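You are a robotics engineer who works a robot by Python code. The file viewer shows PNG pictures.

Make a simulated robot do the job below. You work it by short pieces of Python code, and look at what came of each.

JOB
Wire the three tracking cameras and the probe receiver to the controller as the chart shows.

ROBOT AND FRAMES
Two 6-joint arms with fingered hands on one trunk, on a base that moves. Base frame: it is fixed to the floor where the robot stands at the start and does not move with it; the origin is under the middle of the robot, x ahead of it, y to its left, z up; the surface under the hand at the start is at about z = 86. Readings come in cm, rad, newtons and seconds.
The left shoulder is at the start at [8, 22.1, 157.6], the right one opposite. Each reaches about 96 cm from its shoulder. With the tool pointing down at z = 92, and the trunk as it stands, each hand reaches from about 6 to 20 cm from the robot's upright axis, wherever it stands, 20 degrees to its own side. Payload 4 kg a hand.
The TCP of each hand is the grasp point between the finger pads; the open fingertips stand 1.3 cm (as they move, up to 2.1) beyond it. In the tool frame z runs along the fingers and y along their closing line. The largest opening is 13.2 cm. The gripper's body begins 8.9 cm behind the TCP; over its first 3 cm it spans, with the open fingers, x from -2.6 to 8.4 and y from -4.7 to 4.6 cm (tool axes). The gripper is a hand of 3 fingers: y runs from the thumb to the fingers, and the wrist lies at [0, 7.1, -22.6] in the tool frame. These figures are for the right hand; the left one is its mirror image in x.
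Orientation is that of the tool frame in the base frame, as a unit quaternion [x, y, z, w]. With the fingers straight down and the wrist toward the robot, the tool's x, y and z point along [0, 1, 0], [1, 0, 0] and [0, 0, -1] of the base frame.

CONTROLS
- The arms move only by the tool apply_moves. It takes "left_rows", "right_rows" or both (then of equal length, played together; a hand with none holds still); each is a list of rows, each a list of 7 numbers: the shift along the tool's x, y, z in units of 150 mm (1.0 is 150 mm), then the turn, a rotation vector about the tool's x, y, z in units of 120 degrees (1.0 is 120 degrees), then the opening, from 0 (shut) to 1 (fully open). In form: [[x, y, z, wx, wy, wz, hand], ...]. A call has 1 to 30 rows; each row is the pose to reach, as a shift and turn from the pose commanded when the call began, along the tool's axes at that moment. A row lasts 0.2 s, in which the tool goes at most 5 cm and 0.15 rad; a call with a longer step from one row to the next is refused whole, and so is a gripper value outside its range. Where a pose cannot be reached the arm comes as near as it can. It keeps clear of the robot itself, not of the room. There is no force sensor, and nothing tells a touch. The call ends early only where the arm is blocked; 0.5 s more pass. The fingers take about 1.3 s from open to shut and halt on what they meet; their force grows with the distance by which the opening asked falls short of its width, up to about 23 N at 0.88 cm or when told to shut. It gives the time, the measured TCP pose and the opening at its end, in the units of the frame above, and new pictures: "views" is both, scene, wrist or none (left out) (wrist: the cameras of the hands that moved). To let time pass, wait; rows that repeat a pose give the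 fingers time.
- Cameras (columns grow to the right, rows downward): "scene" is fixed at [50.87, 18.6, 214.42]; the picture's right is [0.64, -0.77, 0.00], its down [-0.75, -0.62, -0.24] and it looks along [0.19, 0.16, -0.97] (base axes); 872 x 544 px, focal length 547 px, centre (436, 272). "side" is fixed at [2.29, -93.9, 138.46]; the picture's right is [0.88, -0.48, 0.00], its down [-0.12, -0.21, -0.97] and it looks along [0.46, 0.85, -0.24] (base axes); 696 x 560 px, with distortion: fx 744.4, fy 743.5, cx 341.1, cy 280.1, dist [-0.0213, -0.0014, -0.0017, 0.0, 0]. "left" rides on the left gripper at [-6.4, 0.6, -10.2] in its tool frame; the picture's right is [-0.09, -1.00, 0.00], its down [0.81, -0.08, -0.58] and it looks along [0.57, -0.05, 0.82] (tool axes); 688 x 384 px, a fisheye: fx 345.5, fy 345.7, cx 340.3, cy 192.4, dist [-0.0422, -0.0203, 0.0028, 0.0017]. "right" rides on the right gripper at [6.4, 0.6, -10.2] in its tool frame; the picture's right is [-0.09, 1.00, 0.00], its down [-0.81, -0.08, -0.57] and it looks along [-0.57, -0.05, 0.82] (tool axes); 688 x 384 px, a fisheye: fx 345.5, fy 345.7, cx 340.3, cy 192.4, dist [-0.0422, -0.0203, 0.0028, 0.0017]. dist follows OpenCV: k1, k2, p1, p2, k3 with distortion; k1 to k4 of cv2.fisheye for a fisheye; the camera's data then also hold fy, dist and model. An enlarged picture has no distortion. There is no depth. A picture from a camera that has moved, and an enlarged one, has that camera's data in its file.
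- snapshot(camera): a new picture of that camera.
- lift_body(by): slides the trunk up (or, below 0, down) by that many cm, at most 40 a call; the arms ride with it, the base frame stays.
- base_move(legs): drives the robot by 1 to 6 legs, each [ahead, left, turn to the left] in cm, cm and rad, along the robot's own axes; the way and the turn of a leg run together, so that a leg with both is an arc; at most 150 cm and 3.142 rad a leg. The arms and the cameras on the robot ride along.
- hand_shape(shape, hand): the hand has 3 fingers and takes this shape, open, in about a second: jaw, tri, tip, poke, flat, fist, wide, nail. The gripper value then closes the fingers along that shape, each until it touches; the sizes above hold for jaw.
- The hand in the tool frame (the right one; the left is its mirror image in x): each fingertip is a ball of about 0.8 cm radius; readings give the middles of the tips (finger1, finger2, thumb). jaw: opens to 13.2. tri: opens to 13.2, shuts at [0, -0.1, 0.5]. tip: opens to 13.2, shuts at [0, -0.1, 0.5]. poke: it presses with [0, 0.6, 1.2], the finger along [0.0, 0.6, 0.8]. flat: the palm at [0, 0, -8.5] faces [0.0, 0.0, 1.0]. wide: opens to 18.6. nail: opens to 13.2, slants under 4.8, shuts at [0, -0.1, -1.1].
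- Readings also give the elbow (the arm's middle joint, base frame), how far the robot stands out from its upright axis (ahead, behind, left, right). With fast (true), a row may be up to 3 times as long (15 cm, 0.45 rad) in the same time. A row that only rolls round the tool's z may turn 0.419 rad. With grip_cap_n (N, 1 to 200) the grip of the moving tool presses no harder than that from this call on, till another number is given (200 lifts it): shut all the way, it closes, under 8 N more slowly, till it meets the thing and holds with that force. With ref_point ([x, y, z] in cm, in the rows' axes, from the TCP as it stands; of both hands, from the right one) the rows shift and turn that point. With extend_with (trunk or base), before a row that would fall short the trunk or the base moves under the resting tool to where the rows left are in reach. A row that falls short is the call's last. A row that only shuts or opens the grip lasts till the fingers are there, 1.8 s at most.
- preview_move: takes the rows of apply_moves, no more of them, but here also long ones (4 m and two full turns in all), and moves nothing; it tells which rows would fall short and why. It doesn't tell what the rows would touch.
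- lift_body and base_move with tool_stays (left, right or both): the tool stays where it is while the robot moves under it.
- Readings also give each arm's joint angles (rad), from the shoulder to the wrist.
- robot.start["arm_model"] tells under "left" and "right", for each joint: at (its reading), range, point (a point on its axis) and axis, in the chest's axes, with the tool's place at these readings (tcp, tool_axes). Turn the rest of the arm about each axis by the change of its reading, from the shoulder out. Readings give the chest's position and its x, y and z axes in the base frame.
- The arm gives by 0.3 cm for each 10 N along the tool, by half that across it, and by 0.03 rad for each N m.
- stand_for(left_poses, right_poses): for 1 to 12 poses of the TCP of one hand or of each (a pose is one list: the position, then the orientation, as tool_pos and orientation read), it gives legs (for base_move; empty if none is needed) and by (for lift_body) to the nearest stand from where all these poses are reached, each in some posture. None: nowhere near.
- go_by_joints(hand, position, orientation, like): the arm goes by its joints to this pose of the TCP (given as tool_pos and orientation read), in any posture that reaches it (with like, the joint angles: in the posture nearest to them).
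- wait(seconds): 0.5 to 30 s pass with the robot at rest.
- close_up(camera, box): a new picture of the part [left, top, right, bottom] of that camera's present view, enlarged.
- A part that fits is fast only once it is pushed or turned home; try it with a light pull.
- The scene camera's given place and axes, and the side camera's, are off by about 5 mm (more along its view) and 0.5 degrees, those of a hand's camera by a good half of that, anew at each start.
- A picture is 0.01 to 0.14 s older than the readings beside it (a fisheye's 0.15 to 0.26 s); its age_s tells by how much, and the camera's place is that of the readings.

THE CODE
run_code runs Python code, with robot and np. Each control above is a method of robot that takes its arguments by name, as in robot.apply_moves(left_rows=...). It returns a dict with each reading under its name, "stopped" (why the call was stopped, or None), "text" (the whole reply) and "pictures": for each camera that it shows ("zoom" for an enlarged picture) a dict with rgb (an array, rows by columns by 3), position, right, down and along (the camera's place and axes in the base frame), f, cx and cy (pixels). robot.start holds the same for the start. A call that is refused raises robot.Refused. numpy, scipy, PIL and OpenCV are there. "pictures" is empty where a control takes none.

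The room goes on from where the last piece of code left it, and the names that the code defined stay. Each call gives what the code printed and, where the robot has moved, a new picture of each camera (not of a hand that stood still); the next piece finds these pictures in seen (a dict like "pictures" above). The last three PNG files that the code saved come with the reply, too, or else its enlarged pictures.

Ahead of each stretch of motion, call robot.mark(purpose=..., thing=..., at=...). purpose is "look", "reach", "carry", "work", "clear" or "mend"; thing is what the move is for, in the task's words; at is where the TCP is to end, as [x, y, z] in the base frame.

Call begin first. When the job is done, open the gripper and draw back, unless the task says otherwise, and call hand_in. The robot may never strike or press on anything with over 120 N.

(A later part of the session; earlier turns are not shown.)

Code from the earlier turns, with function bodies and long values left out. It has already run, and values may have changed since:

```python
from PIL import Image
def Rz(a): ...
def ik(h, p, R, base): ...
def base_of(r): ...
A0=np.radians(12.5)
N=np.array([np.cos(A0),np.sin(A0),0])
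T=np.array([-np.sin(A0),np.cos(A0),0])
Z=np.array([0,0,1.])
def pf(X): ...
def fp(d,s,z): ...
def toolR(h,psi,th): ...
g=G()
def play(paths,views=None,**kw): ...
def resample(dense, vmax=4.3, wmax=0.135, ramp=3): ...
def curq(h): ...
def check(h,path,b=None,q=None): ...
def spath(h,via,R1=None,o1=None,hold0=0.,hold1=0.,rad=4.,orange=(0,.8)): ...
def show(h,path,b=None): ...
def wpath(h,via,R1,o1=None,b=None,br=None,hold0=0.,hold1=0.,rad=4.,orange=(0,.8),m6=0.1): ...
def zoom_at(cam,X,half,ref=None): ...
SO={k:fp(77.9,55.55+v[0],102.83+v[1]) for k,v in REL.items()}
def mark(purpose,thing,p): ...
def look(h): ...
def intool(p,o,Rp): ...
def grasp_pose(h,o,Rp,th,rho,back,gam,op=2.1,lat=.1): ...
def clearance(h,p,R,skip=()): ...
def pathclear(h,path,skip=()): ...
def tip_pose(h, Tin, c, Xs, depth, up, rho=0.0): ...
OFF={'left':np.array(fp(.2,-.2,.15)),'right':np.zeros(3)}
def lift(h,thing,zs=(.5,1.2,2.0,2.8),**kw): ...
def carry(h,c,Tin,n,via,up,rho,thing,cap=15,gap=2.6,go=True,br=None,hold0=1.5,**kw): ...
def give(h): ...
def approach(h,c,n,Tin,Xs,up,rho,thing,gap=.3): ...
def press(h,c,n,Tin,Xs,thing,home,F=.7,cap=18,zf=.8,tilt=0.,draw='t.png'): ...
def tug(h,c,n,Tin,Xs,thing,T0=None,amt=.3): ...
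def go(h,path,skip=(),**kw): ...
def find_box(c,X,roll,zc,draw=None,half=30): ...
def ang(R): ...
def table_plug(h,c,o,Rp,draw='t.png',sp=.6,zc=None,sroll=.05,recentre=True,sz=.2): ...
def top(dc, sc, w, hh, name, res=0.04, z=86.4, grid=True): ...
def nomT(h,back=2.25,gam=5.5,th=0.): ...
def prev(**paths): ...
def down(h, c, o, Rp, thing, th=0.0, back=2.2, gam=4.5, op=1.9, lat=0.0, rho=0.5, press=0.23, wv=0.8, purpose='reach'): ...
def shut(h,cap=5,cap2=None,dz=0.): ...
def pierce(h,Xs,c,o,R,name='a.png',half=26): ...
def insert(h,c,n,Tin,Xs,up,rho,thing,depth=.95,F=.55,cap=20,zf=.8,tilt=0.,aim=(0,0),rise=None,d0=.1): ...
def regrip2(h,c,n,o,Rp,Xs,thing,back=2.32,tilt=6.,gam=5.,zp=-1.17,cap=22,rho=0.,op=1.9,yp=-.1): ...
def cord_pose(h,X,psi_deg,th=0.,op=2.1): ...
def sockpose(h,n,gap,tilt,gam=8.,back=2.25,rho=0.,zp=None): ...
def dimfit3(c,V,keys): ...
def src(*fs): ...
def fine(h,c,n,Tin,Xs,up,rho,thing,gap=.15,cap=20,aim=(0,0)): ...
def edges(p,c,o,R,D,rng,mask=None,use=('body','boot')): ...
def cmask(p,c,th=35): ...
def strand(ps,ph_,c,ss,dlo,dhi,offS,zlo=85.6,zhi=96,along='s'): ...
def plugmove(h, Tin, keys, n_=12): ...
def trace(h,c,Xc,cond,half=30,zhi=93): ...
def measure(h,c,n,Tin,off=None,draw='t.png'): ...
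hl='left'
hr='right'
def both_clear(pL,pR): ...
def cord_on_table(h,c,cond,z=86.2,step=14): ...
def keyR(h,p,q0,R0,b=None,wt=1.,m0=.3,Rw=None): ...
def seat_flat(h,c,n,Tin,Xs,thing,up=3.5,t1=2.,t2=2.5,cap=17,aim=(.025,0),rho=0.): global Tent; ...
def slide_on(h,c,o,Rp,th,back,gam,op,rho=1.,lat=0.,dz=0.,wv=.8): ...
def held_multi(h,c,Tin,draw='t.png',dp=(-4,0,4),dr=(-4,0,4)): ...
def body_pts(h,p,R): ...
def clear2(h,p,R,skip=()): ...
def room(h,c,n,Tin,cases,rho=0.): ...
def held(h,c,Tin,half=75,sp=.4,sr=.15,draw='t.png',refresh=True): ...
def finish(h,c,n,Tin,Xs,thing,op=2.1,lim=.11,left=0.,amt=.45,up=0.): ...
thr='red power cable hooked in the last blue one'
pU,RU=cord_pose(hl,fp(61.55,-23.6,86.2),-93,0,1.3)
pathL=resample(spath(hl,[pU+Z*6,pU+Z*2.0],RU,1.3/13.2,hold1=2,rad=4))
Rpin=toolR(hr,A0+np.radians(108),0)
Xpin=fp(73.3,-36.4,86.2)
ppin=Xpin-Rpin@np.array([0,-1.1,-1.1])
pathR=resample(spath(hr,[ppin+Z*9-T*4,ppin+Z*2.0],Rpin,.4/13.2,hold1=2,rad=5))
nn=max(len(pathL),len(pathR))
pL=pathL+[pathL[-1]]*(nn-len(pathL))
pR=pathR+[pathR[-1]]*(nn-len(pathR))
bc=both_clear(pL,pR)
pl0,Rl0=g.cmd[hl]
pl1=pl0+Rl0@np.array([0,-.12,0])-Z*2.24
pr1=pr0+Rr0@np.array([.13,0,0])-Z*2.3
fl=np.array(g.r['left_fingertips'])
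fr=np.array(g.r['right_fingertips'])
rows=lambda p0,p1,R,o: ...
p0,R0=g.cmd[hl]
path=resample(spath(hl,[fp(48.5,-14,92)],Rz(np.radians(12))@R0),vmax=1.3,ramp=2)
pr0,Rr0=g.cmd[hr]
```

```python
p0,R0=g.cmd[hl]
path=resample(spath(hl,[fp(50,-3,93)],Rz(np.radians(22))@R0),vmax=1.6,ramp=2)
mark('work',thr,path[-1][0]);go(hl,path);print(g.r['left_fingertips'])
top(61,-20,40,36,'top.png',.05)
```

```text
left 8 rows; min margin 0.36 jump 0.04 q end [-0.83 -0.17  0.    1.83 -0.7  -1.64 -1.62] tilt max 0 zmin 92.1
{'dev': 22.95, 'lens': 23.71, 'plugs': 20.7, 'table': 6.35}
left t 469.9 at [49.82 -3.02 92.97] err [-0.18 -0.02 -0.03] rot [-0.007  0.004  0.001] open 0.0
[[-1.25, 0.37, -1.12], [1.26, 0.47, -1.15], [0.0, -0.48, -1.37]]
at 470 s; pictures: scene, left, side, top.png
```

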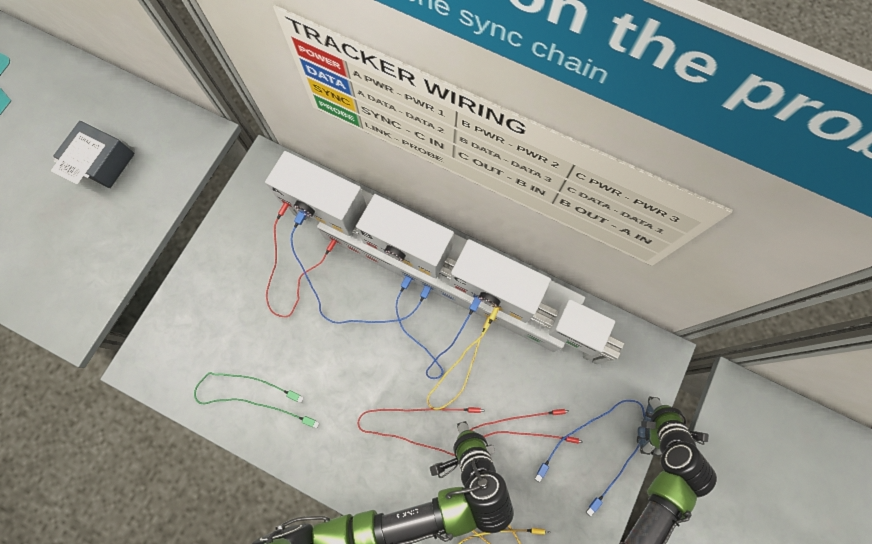

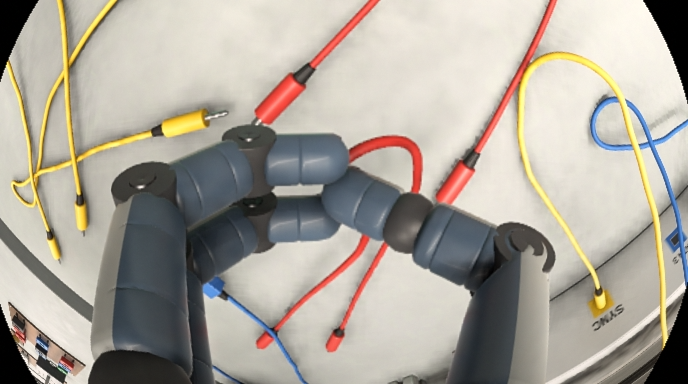

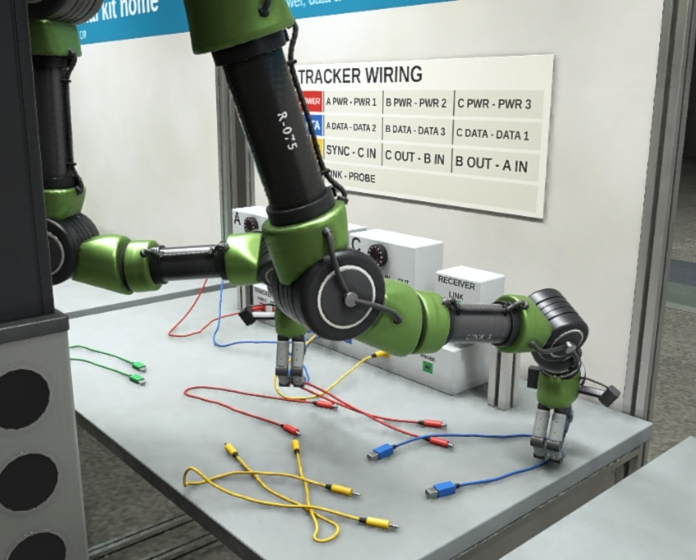

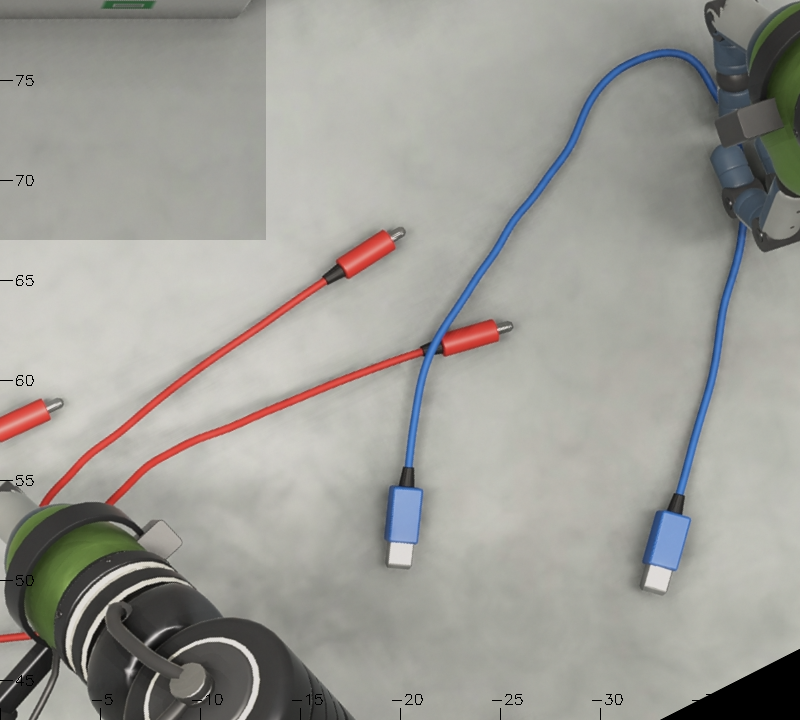

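```python
p0,R0=g.cmd[hl];pe=fp(50.8,-1.8,86.1);v=R0@np.array([0,-1,0.])
pathL=resample(spath(hl,[pe+Z*1.5,pe],rad=1),vmax=2,ramp=2)+[(pe,R0,1.6/13.2),(pe+v*.3+Z*.6,R0,1.9/13.2),(pe+v*.4+Z*2,R0,2.2/13.2),(pe+v*.4+Z*4,R0,2.4/13.2)]
mark('clear',thr,pe+Z*4);go(hl,pathL)
pr0,Rr0=g.cmd[hr]
pathR=resample(spath(hr,[pr0+Z*5,fp(66,-46,100),fp(56,-58,106)],Rr0,2./13.2,rad=5));show(hr,pathR);prev(right=pathR)
mark('clear','blue data cable',pathR[-1][0]);go(hr,pathR)
oA,RA=find_box('b',fp(53.3,-20.2,86.6),0,86.53,draw='a.png')
```

```text
left 9 rows; min margin 0.39 jump 0.07 q end [-0.78 -0.18  0.    1.75 -0.7  -1.54 -1.61] tilt max 0 zmin 86.1
{'dev': 21.67, 'lens': 22.79, 'plugs': 19.12, 'table': 0.38}
left t 473.6 at [50.99 -1.75 89.97] err [-0.1  -0.22 -0.13] rot [-0.003  0.002  0.001] open 2.27
right 11 rows; min margin 0.31 jump 0.13 q end [ 0.89  0.12  0.    1.9   0.65 -1.69  2.13] tilt max 0 zmin 87.1
every row is in reach
right fingertips at the last pose, as now bent (base frame): [[67.0, -45.9, 107.1], [65.8, -43.9, 107.1], [68.2, -43.8, 107.2]]
right 11 rows; min margin 0.31 jump 0.13 q end [ 0.89  0.12  0.    1.9   0.65 -1.69  2.13] tilt max 0 zmin 87.1
{'dev': 13.64, 'lens': 39.62, 'plugs': 38.35, 'table': 1.42}
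right t 476.4 at [ 56.23 -57.87 106.04] err [0.23 0.13 0.04] rot [0.001 0.001 0.005] open 1.88
scene plug [ 51.92 -19.84  86.62] [162.5  -0.4  -0.3] 139 0.07
at 476 s; pictures: scene, right, left, side, a.png
```

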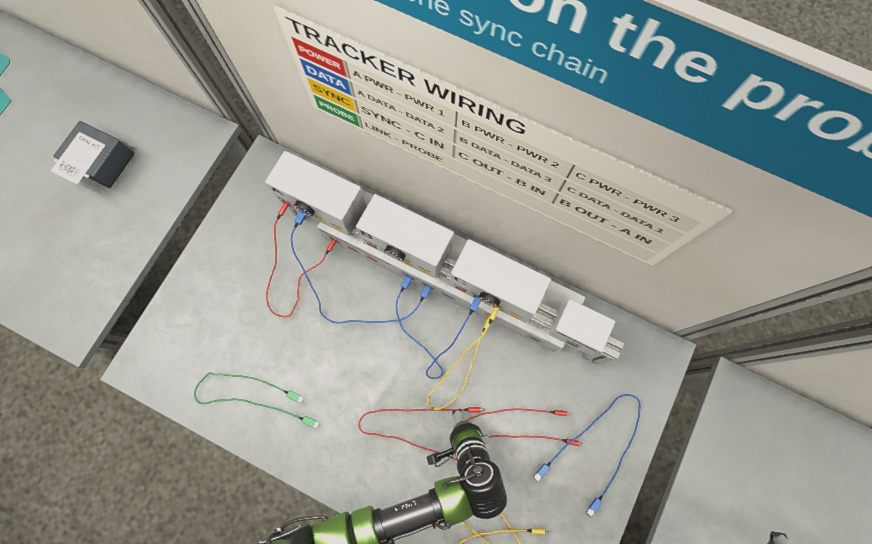

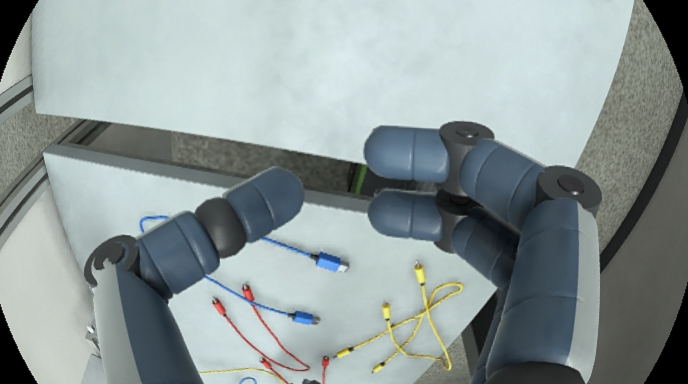

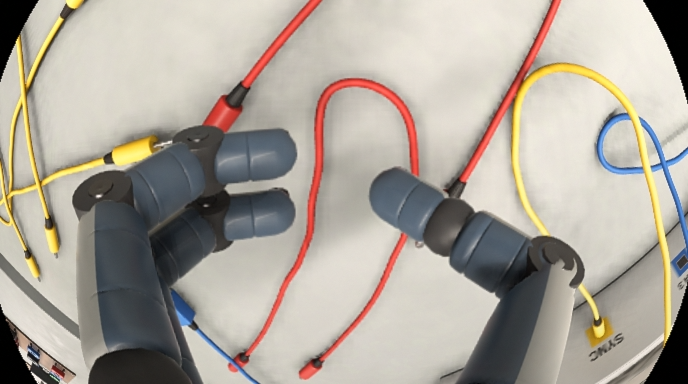

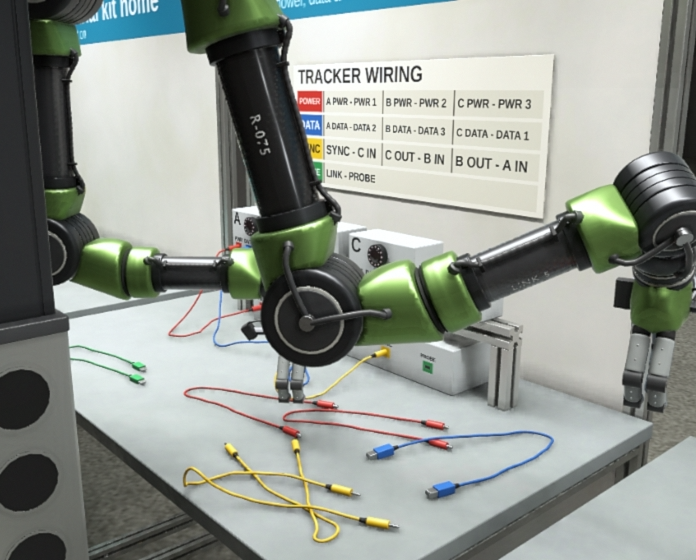

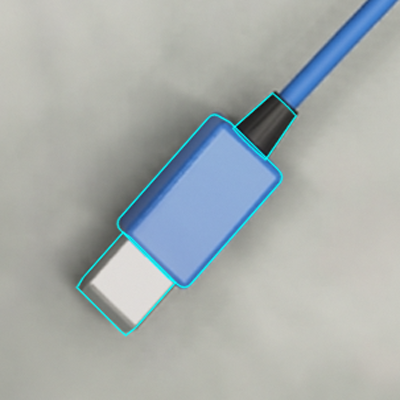

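```python
top(52,-10,70,56,'top.png',res=0.06)
print(pf(oA),np.degrees(np.arctan2(RA[1,0],RA[0,0]))-12.5)
print(pf(g.cmd['left'][0]),pf(g.cmd['right'][0]),g.op)
```

```text
[ 51.917 -19.841  86.619] 162.548343963146
[51.093 -1.527 90.1  ] [ 56. -58. 106.] {'left': 0.18181818181818182, 'right': 0.15151515151515152}
at 476 s; pictures: top.png
```

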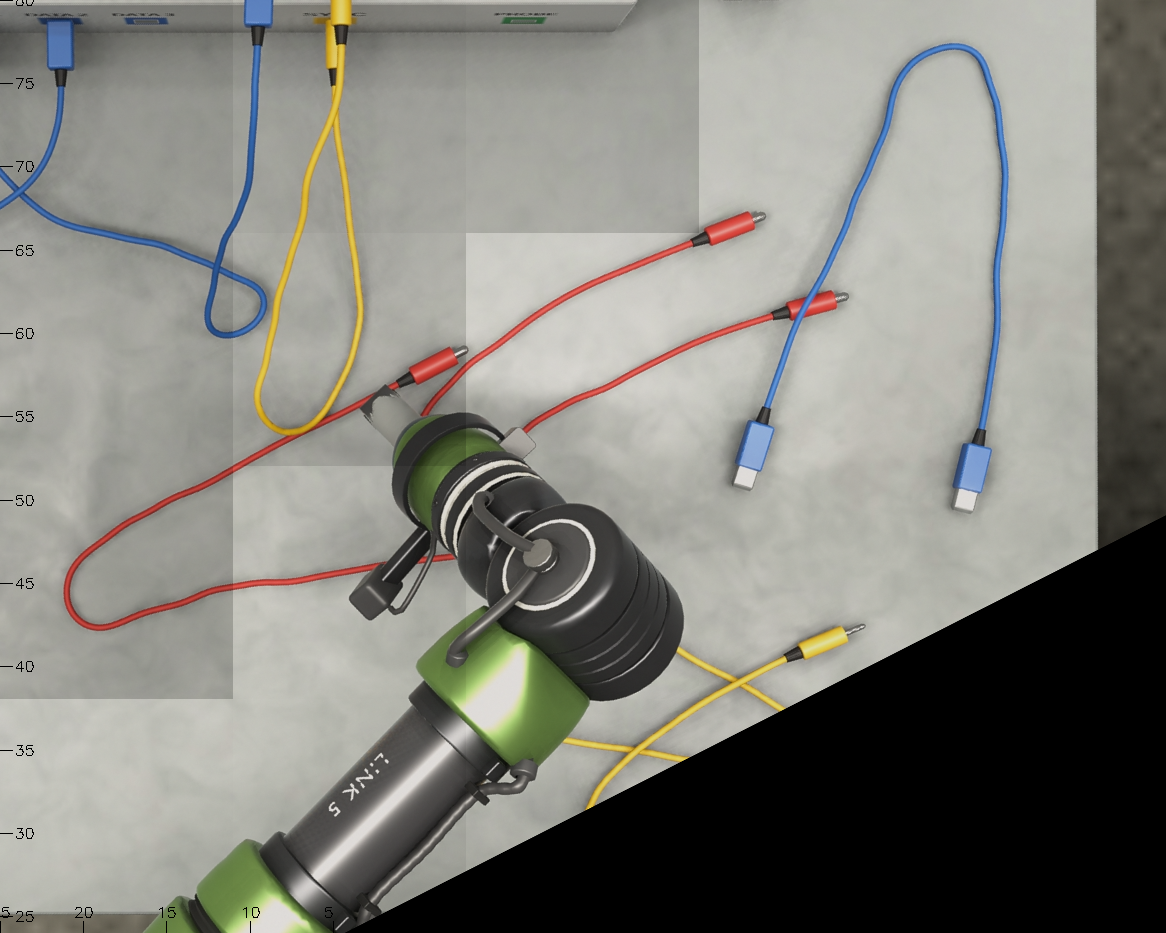

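```python
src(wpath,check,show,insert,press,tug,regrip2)
print(curq(hl).round(2))
```

```text
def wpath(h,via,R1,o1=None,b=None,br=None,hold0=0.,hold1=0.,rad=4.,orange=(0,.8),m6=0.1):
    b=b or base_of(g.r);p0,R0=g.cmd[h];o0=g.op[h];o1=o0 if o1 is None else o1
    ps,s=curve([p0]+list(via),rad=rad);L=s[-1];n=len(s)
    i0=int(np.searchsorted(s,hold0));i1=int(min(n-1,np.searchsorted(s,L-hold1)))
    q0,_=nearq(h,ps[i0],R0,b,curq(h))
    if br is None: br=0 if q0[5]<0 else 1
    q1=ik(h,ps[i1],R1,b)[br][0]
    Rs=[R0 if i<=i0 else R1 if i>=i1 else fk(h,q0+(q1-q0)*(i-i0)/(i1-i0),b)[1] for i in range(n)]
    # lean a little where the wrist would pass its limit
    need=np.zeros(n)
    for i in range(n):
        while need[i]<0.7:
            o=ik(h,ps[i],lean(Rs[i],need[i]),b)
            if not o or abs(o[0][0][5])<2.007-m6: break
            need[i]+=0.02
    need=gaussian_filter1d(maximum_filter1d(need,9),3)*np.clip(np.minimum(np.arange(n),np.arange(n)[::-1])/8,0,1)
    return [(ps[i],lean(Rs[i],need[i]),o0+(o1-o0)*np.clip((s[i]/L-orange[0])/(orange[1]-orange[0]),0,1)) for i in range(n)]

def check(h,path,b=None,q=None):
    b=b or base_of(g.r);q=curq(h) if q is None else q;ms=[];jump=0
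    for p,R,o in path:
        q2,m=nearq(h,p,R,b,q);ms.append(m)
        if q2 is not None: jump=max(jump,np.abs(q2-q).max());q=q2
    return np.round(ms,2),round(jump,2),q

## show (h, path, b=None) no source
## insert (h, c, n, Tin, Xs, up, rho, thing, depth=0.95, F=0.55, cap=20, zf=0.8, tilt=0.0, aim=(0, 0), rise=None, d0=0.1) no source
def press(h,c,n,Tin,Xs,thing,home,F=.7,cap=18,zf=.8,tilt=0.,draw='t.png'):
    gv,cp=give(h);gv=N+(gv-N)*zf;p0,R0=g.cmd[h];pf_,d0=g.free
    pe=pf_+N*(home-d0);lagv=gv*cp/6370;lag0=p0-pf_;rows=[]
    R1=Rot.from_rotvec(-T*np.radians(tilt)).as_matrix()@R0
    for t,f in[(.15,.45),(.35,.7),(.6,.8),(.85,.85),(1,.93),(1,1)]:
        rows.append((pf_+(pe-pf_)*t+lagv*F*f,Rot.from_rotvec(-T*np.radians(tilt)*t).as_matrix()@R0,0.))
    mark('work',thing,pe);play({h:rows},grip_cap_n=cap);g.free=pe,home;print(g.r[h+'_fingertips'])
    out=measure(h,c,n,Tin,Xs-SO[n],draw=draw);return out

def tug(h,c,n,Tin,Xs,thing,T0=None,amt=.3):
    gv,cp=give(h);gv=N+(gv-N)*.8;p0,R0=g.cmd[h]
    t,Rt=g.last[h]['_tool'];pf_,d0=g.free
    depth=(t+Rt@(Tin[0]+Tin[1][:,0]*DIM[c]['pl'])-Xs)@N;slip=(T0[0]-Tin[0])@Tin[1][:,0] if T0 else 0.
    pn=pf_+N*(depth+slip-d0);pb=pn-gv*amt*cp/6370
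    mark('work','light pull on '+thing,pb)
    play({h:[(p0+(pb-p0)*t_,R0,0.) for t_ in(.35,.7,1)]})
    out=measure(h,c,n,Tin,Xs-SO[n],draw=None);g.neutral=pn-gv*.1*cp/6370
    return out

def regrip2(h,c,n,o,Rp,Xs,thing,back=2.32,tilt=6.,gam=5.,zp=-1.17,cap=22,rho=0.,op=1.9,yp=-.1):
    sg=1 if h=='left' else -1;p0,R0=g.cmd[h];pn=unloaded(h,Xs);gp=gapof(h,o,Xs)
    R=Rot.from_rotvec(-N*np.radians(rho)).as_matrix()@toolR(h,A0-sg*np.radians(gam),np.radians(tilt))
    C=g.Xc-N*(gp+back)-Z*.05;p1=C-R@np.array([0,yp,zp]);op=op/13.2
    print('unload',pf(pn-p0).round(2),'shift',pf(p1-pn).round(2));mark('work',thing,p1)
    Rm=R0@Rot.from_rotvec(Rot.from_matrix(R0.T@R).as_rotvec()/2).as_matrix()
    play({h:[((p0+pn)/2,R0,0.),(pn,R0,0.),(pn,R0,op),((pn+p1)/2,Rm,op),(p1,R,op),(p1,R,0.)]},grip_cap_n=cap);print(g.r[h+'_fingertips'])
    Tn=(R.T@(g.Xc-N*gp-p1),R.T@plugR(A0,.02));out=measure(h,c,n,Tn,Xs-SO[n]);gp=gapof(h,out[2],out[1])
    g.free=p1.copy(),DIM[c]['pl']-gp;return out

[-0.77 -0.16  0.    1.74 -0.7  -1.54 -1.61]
at 476 s; pictures: none, as the robot has not moved
```

```python
h=hl
pg,Rg=grasp_pose(h,oA,RA,np.radians(3),np.radians(1),2.23,np.radians(8),op=2.3,lat=0)
b=base_of(g.r)
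print([(x[0].round(2),round(float(x[1]),2)) for x in ik(h,pg,Rg,b)])
ph=pg+Z*2.1
p0,R0=g.cmd[h]
path=resample(wpath(h,[p0+Z*7,fp(53,-12,100),ph+Z*7,ph],Rg,2.3/13.2,br=0,hold0=2.5,hold1=3,rad=6))
show(h,path);print(pathclear(h,path))
for p,R,o in path[::2]:
    pts=body_pts(h,p,R)
    print(pf(p).round(1),'tilt %.0f'%np.degrees(np.arccos(-R[2,2])), 'minz %.1f'%(np.array(pts)[:,2].min() if not isinstance(pts,dict) else min(np.array(v).reshape(-1,3)[:,2].min() for v in pts.values())))
prev(left=path[:30])
```

```text
[(array([-0.73,  0.26,  0.  ,  1.12,  0.7 , -1.29,  1.7 ]), 0.72), (array([-0.73,  0.26,  0.  ,  1.12, -2.44,  1.29, -1.44]), 0.42)]
left 32 rows; min margin 0.32 jump 0.15 q end [-0.73  0.24  0.    1.21  0.69 -1.34  1.74] tilt max 45 zmin 87.9
{'dev': 15.74, 'lens': 22.32, 'plugs': 19.5, 'table': 2.17}
Traceback (most recent call last):
  File "code256", line 11, in <module>
    print(pf(p).round(1),'tilt %.0f'%np.degrees(np.arccos(-R[2,2])), 'minz %.1f'%(np.array(pts)[:,2].min() if not isinstance(pts,dict) else min(np.array(v).reshape(-1,3)[:,2].min() for v in pts.values())))
                                                                                  ~~~~~~~~^^^^^
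ValueError: setting an array element with a sequence. The requested array has an inhomogeneous shape after 2 dimensions. The detected shape was (2, 27) + inhomogeneous part.
at 476 s; pictures: none, as the robot has not moved
```

```python
mark('reach','blue data cable (B DATA - DATA 3), first plug',ph)
r=go(h,path);print(r['stopped'])
o,Rp=table_plug(h,'b',oA,RA)
```

```text
left 32 rows; min margin 0.32 jump 0.15 q end [-0.73  0.24  0.    1.21  0.69 -1.34  1.74] tilt max 45 zmin 87.9
{'dev': 15.74, 'lens': 22.32, 'plugs': 19.5, 'table': 2.17}
left t 480.8 at [ 52.93 -12.16  99.03] err [ 0.01 -0.22  0.  ] rot [-0.    -0.     0.004] open 2.27
left t 484.6 at [ 53.99 -20.55  87.96] err [-0.03 -0.13  0.03] rot [-0.003  0.003 -0.003] open 2.27
None
table plug [ 52.07 -19.66  86.52] [163.5  -5.2  -0. ] 185 0.18 in tool [ 1.91 -0.11  1.56] tool-cmd [-0.11 -0.02  0.04]
at 485 s; pictures: scene, left, side, t.png
```

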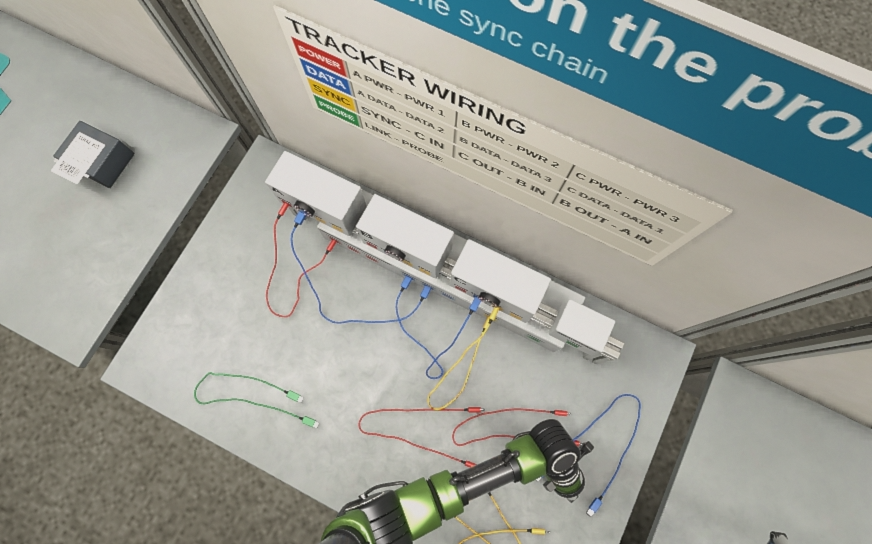

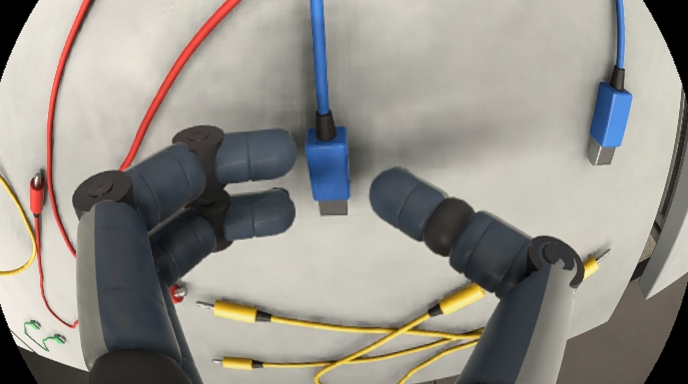

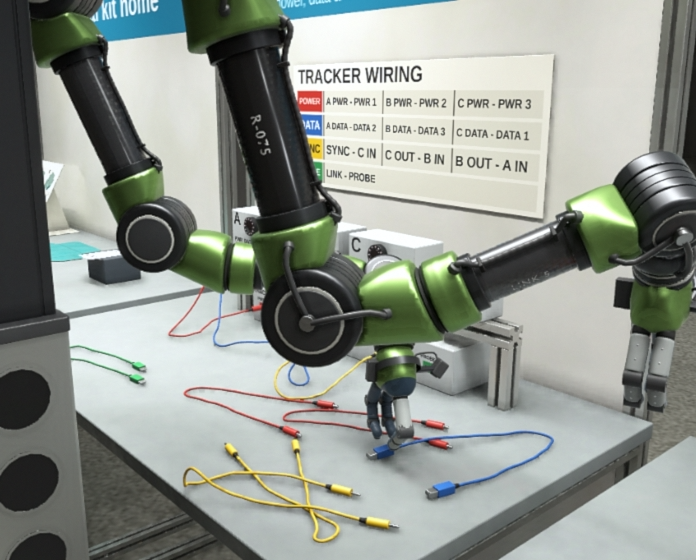

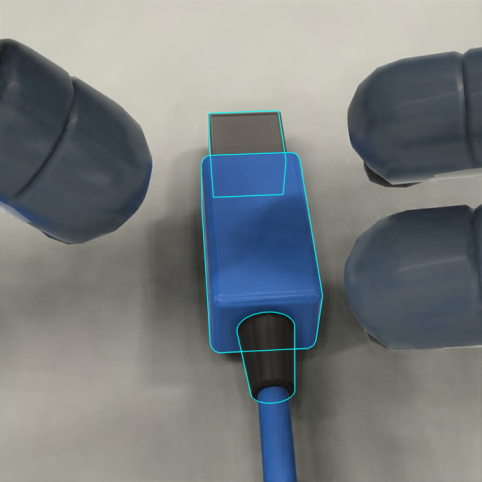

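```python
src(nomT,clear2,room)
for th in(0,3,6):
    pg,Rg=grasp_pose(h,o,Rp,np.radians(th),np.radians(1),2.23,np.radians(8),op=2.3,lat=0)
    Tn=(Rg.T@(o-pg),Rg.T@Rp)
    for dep,up in((-.3,3.5),(.95,5.5),(1.3,8)):
        p,R=tip_pose(h,Tn,'b',SO['DATA3'],dep,np.radians(up),0.)
        print(th,dep,up,clearance(h,p,R,('DATA3',)),'tilt %.1f'%np.degrees(np.arcsin(R[:,2]@N)))
```

```text
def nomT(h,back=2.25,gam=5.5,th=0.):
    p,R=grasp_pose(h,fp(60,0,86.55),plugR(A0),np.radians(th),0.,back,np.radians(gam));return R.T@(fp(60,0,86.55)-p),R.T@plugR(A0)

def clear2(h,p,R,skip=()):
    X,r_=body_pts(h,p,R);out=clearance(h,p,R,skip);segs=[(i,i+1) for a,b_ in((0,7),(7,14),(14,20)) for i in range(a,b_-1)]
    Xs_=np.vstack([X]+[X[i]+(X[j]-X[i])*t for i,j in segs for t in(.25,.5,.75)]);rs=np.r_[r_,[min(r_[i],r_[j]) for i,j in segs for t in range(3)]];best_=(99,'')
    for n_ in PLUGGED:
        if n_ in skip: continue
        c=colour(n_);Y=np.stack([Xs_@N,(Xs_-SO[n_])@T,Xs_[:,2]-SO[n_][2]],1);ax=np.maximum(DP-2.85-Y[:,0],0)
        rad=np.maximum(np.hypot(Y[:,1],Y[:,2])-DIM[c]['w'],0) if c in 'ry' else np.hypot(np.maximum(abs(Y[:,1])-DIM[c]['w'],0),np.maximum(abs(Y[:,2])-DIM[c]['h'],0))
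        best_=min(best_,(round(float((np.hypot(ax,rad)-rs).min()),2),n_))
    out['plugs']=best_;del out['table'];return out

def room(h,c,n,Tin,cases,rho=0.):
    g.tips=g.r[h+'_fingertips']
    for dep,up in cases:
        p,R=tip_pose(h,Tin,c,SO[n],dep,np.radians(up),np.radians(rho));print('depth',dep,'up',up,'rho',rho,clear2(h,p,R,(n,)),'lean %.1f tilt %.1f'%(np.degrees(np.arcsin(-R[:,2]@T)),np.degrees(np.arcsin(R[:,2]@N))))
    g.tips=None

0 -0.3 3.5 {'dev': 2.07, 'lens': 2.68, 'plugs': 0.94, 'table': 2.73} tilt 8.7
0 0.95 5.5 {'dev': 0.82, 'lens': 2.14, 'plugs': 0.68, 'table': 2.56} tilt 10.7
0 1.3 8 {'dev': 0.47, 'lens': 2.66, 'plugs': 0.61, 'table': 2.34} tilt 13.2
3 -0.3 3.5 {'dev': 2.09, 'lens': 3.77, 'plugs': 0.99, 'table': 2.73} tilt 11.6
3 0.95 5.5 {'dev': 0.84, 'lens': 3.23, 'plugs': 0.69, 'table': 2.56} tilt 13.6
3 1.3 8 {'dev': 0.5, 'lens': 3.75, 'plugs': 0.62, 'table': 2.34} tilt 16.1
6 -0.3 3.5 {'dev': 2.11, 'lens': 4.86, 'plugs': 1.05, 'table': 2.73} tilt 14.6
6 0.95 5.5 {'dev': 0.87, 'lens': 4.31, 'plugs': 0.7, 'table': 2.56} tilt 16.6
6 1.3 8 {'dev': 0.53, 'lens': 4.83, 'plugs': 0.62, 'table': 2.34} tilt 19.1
at 485 s; pictures: none, as the robot has not moved
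```

```python
thing='blue data cable (B DATA - DATA 3), first plug'
Tin=down(h,'b',o,Rp,thing,th=1.5,back=2.23,gam=8,op=2.3,lat=0,rho=1,press=.1,wv=.4)
print(pf(g.cmd[h][0]))
o,Rp=table_plug(h,'b',o,Rp,recentre=False,sp=.3)
```

```text
contact by eye 85.66 by command 85.80
left t 485.8 at [ 54.18 -20.51  85.84] err [-0.13 -0.31  0.2 ] rot [-0.004  0.005 -0.001] open 2.32
tips pushed up by [0.   0.   0.14] [[-1.23, 2.06, -1.13], [1.21, 1.98, -1.09], [0.01, -2.1, -1.22]]
[ 54.312 -20.202  85.644]
table plug [ 52.05 -19.59  86.58] [163.5  -5.2   0.2] 180 0.21 in tool [ 2.29 -0.28 -0.69] tool-cmd [-0.07 -0.06  0.18]
at 486 s; pictures: scene, left, side, t.png
```

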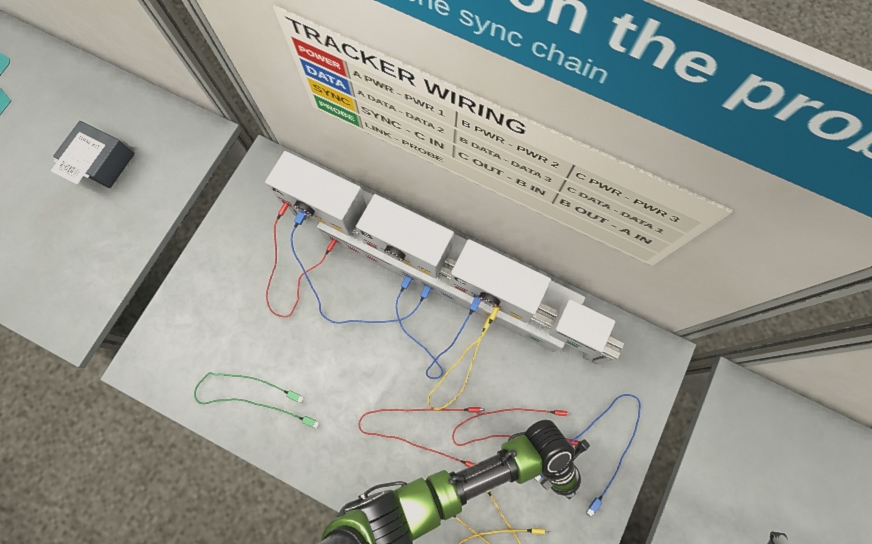

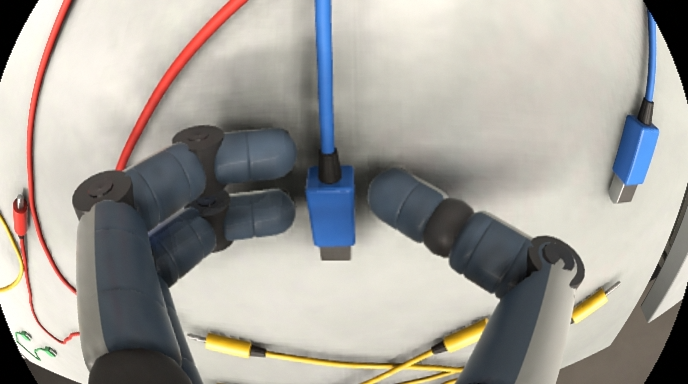

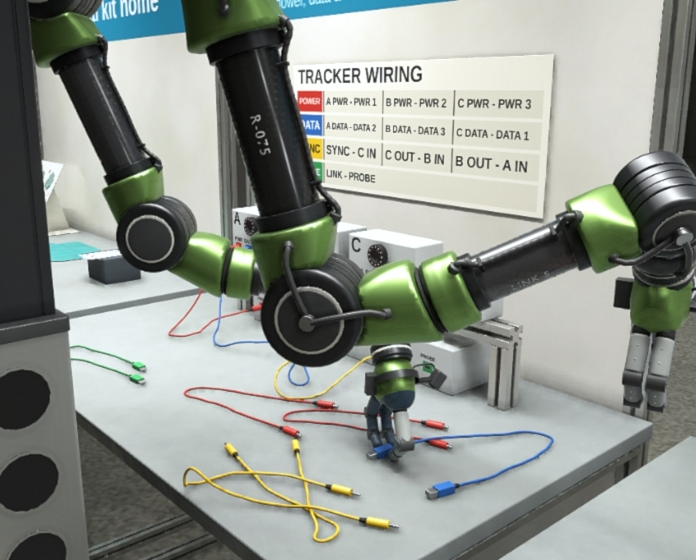

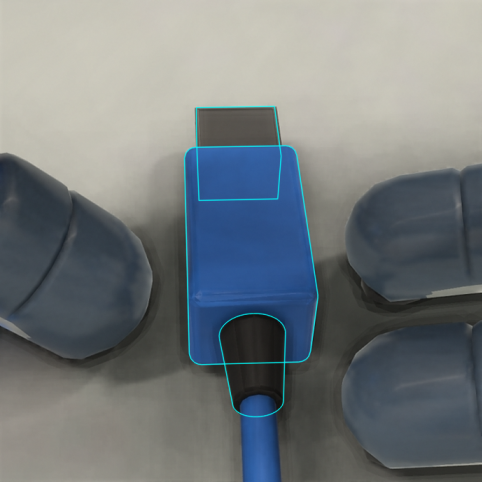

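```python
Tin=intool(g.last[h],o,Rp)
shut(h,5,15)
lift(h,thing)
Tin=held(h,'b',Tin)
print(Tin)
```

```text
left t 486.9 at [ 54.4  -20.38  85.88] err [ 0.09 -0.18  0.24] rot [-0.004  0.005 -0.001] open 1.0
[[-1.15, 1.2, -1.14], [1.17, 1.32, -0.95], [-0.04, -1.37, -1.3]]
left t 487.6 at [ 54.18 -20.34  85.71] err [-0.13 -0.14  0.07] rot [-0.002  0.004 -0.001] open 0.96
[[-1.17, 1.14, -1.14], [1.18, 1.34, -1.18], [0.01, -1.19, -1.3]]
left t 489.0 at [ 54.3  -20.14  88.37] err [-0.01  0.06 -0.07] rot [-0.002  0.004 -0.001] open 0.92
[[-1.17, 1.14, -1.14], [1.18, 1.34, -1.18], [0.01, -1.19, -1.3]]
plug [ 52.093 -19.41   89.273] [163.3  -5.6   3. ] n 144 0.28 | in tool [ 2.4  -0.24 -0.87] theta 7.0 yaw-to-thumb 7.8 roll 4.3
((array([ 2.405, -0.237, -0.874]), array([[ 0.983, -0.127,  0.131],
       [-0.135, -0.989,  0.057],
       [ 0.122, -0.074, -0.99 ]])), {'position': array([63.883, -9.127, 98.329]), 'right': array([-0.115, -0.993, -0.021]), 'down': array([-0.798,  0.08 ,  0.597]), 'along': array([-0.591,  0.085, -0.802]), 'f': 1509.7, 'cx': 377.6, 'cy': 252.5, 'age_s': 0.234, 'rgb': array([[[ 77,  85,  91],
        [ 78,  87,  92],
        [ 76,  85,  91],
        ...,
        [141, 137, 130],
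        [139, 134, 128],
        [138, 133, 128]],

       [[ 79,  86,  94],
        [ 79,  87,  94],
        [ 78,  87,  94],
        ...,
        [142, 139, 131],
        [140, 137, 129],
        [139, 136, 129]],

       [[ 77,  85,  92],
        [ 80,  88,  95],
        [ 78,  86,  93],
        ...,
        [141, 138, 131],
        [142, 139, 131],
        [142, 140, 132]],

       ...,

       [[214, 211, 200],
        [216, 213, 202],
        [216, 213, 201],
        ...,
        [215, 211, 201],
        [215, 211, 201],
        [215, 211, 201]],

       [[217, 213, 202],
        [216, 212, 201],
        [217, 213, 202],
        ...,
        [214, 210, 200],
        [215, 211, 200],
        [216, 213, 202]],

       [[215, 211, 200],
        [216, 212, 200],
        [217, 213, 202],
        ...,
        [213, 209, 199],
        [214, 211, 200],
        [216, 213, 202]]], shape=(688, 688, 3), dtype=uint8), '_tool': (array([57.439, -7.917, 88.336]), array([[-0.978,  0.206, -0.024],
       [ 0.206,  0.978,  0.024],
       [ 0.028,  0.018, -0.999]])), '_cal': True, '_c': ('b', array([[ 14.545,  14.764,  15.467, ..., -10.841, -10.751, -10.499],
       [ 14.817,  14.975,  15.447, ..., -10.712, -10.696, -10.491],
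       [ 15.115,  15.099,  15.177, ..., -10.433, -10.517, -10.479],
       ...,
       [-14.295, -14.451, -14.817, ..., -14.163, -14.243, -14.209],
       [-14.864, -14.931, -14.984, ..., -14.276, -14.294, -14.248],
       [-15.185, -15.226, -15.092, ..., -14.251, -14.249, -14.209]], shape=(688, 688), dtype=float32), array([[ 92.707,  92.787,  92.948, ..., 141.022, 139.844, 139.197],
       [ 93.278,  93.395,  93.357, ..., 141.257, 140.397, 139.935],
       [ 93.6  ,  93.805,  93.581, ..., 141.419, 141.076, 141.068],
       ...,
       [215.452, 215.75 , 216.177, ..., 214.76 , 215.102, 215.217],
       [215.939, 216.145, 216.609, ..., 214.452, 214.84 , 215.237],
       [215.978, 216.211, 216.724, ..., 214.129, 214.624, 215.185]], shape=(688, 688), dtype=float32), array([[ 85.691,  85.74 ,  85.545, ..., 136.193, 134.972, 134.38 ],
       [ 86.026,  86.138,  85.89 , ..., 136.572, 135.714, 135.327],
       [ 86.16 ,  86.414,  86.196, ..., 136.877, 136.588, 136.64 ],
       ...,
       [209.607, 209.865, 210.17 , ..., 208.665, 209.002, 209.158],
       [209.735, 209.922, 210.394, ..., 208.33 , 208.831, 209.31 ],
       [209.598, 209.82 , 210.414, ..., 208.044, 208.696, 209.35 ]], shape=(688, 688), dtype=float32))}, array([55.059, -7.675, 89.273]), array([[-0.993, -0.078, -0.093],
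       [ 0.073, -0.996,  0.059],
       [-0.097,  0.052,  0.994]]))
at 489 s; pictures: scene, left, side, t.png
```

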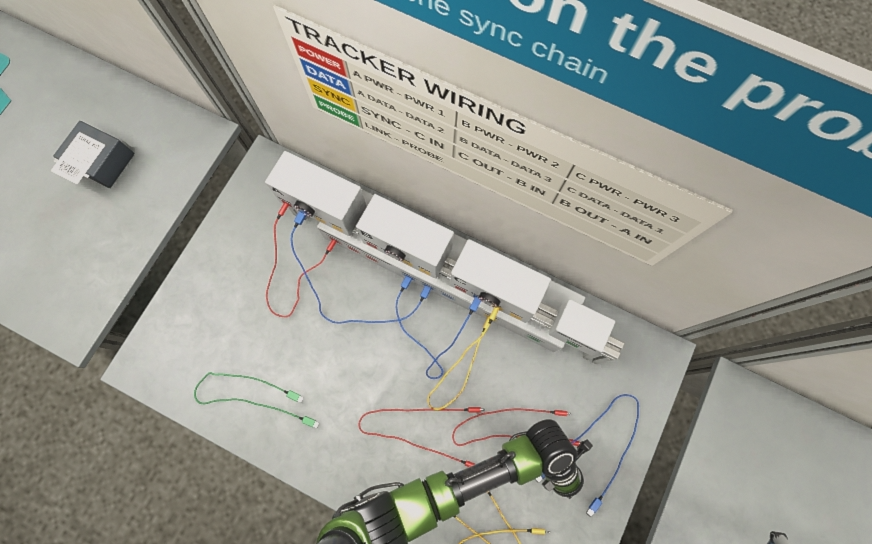

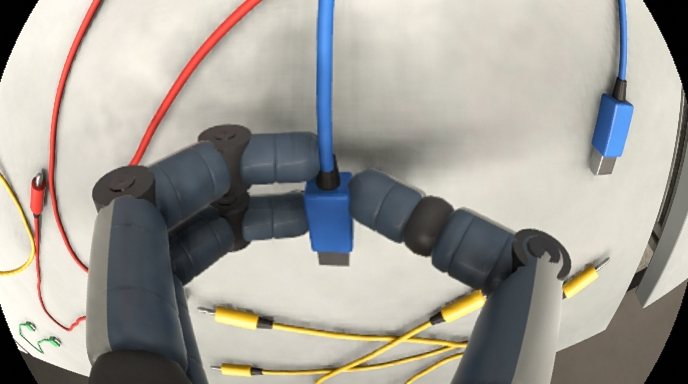

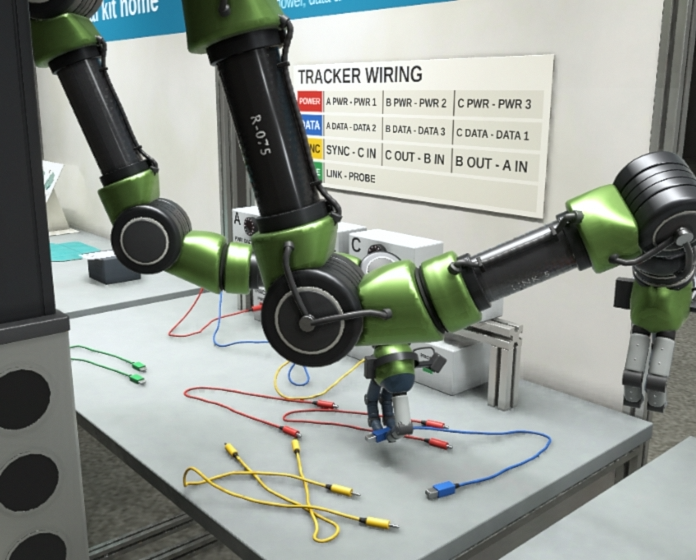

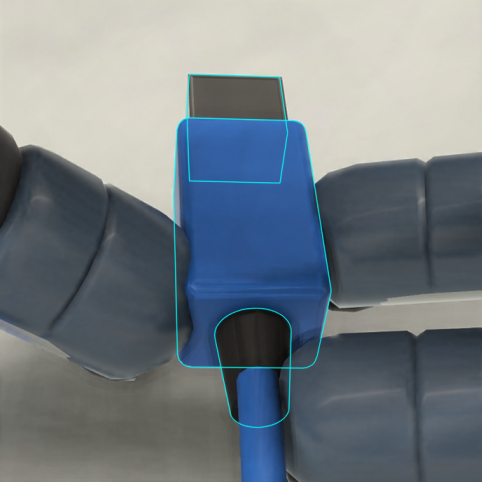

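```python
Tin=Tin[0]
room(h,'b','DATA3',Tin,((-.3,3.5),(.95,5.5),(1.2,8)),0.)
room(h,'b','DATA3',Tin,((-.3,3.5),(.95,5.5),(1.2,8)),-2.)
p0=g.cmd[h][0]
via=[p0+Z*9,fp(50,-12,105),fp(49,8,104),fp(56,17,97)]
path=carry(h,'b',Tin,'DATA3',via,2.5,0.,thing,cap=17,go=False,br=0)
for p,R,_ in path[::3]:
    Rp_=R@Tin[1];print(pf(p).round(1),ang(Rp_))
```

```text
depth -0.3 up 3.5 rho 0.0 {'dev': 2.25, 'lens': 3.71, 'plugs': (0.76, 'DATA2')} lean 4.2 tilt 10.5
depth 0.95 up 5.5 rho 0.0 {'dev': 1.0, 'lens': 3.17, 'plugs': (0.24, 'DATA2')} lean 4.2 tilt 12.5
depth 1.2 up 8 rho 0.0 {'dev': 0.74, 'lens': 3.75, 'plugs': (0.12, 'DATA2')} lean 4.2 tilt 15.0
depth -0.3 up 3.5 rho -2.0 {'dev': 2.25, 'lens': 3.54, 'plugs': (0.88, 'DATA2')} lean 2.2 tilt 10.5
depth 0.95 up 5.5 rho -2.0 {'dev': 0.99, 'lens': 2.99, 'plugs': (0.38, 'DATA2')} lean 2.2 tilt 12.5
depth 1.2 up 8 rho -2.0 {'dev': 0.74, 'lens': 3.6, 'plugs': (0.25, 'DATA2')} lean 2.2 tilt 15.0
left 27 rows; min margin 0.18 jump 0.27 q end [-0.11  0.17  0.    1.32 -0.66 -1.36 -1.43] tilt max 49 zmin 88.6
{'dev': 4.33, 'lens': 5.39, 'plugs': 2.57, 'table': 2.77}
margin at full depth [0.7, 0.39]
NOT MOVED
[ 54.3 -20.2  89.9] [163.3  -5.6   2.9]
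[ 53.7 -19.1  97. ] [148.8 -18.9  -5. ]
[ 51.3 -14.1 102.7] [126.2 -26.9 -20. ]
[ 49.7  -6.4 104.7] [101.1 -24.6 -35.6]
[ 49.3   1.9 104.3] [ 79.2 -14.3 -44.1]
[ 50.7   9.7 102.4] [ 60.   -1.6 -43.2]
[55.1 15.1 98.1] [ 40.8   8.4 -33.9]
[61.8 16.6 93.8] [ 20.8  11.1 -18.8]
[68.9 16.2 90. ] [ 2.9  4.7 -2.8]
at 489 s; pictures: none, as the robot has not moved
```

```python
carry(h,'b',Tin,'DATA3',via,2.5,-1.,thing,cap=17,br=0)
Tin,Xs,o,R=measure(h,'b','DATA3',Tin,OFF[h])
```

```text
left 27 rows; min margin 0.18 jump 0.27 q end [-0.12  0.17  0.    1.31 -0.68 -1.36 -1.42] tilt max 48 zmin 88.6
{'dev': 4.33, 'lens': 5.31, 'plugs': 2.59, 'table': 2.74}
margin at full depth [0.7, 0.41]
left t 494.9 at [71.79 16.16 88.75] err [-0.16  0.03  0.11] rot [-0.001  0.006  0.001] open 0.9
[[-1.17, 1.14, -1.14], [1.18, 1.34, -1.18], [0.0, -1.21, -1.45]]
plug [74.082 16.192 89.901] [-0.2  2.   1.5] n 144 0.24 | in tool [ 2.42 -0.22 -0.82] theta 7.3 yaw-to-thumb 7.5 roll 4.9
socket DATA3 [78.302 16.255 89.992] off [ 0.402 -0.045  0.182] rot [ 0.001 -0.011  0.002] bias 0.024 [('DATA3', 56), ('PWR3', 56), ('PROBE', 56)] med 0.16 [0.014 0.003 0.008]
socket - tip (ahead,left,up) [2.906 0.067 0.046]
at 495 s; pictures: scene, left, side, t.png
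```

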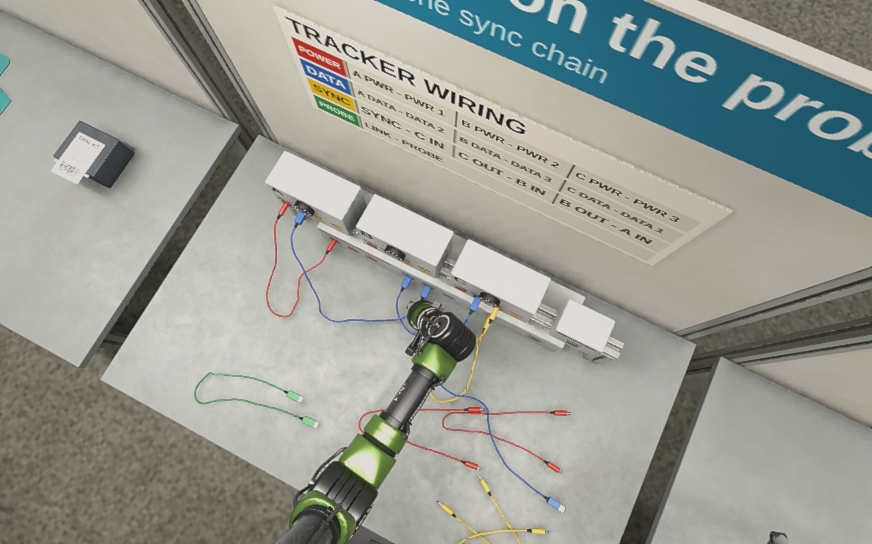

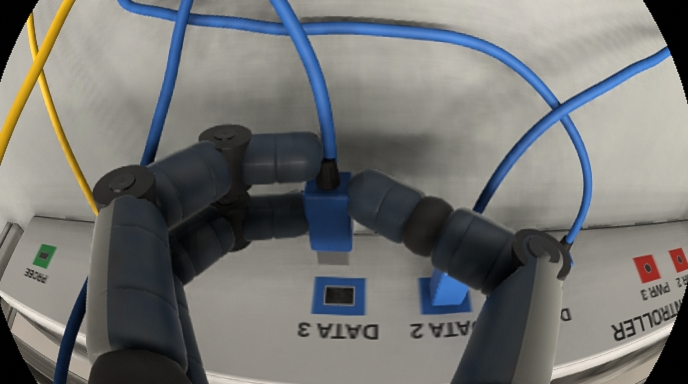

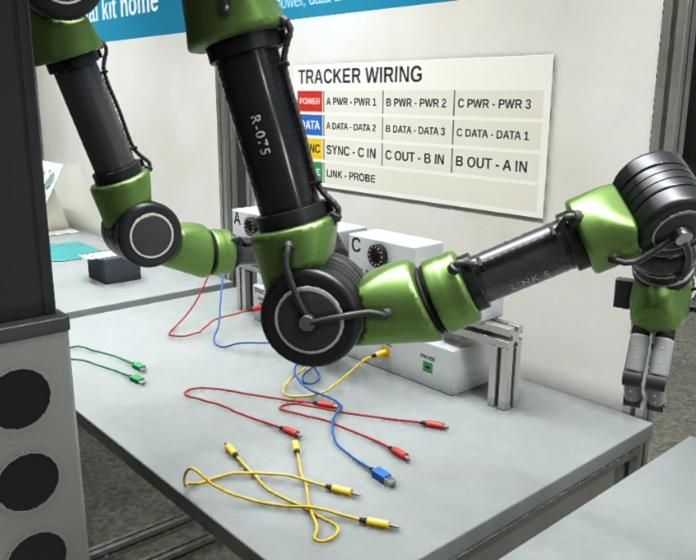

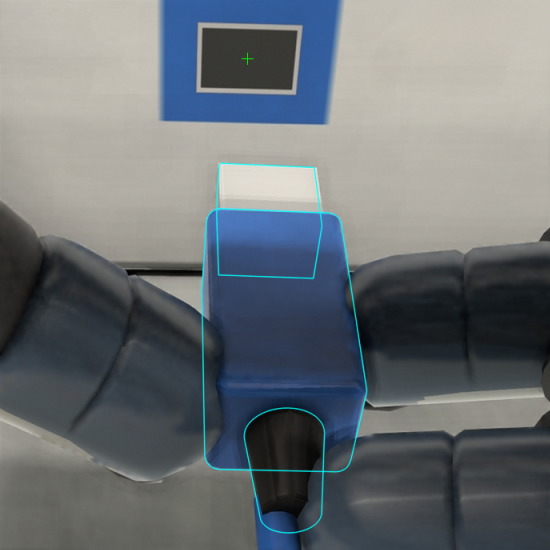

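```python
Tin,Xs,o,R=approach(h,'b','DATA3',Tin,Xs,3.5,-1.,thing,gap=.22)
pierce(h,Xs,'b',o,R)
```

```text
left t 496.3 at [74.43 16.17 88.56] err [-0.25  0.   -0.03] rot [-0.002  0.007 -0.002] open 0.9
plug [76.81  16.153 89.69 ] [-0.1  3.4  1.1] n 147 0.25 | in tool [ 2.43 -0.22 -0.8 ] theta 7.3 yaw-to-thumb 7.7 roll 4.9
socket DATA3 [78.122 16.132 89.968] off [ 0.222 -0.168  0.158] rot [ 0.002 -0.006  0.002] bias 0.025 [('DATA3', 44), ('PROBE', 56)] med 0.15 [0.073 0.009 0.044]
socket - tip (ahead,left,up) [-0.001 -0.019  0.2  ]
at 500 s; pictures: scene, left, side, t.png, a.png
```

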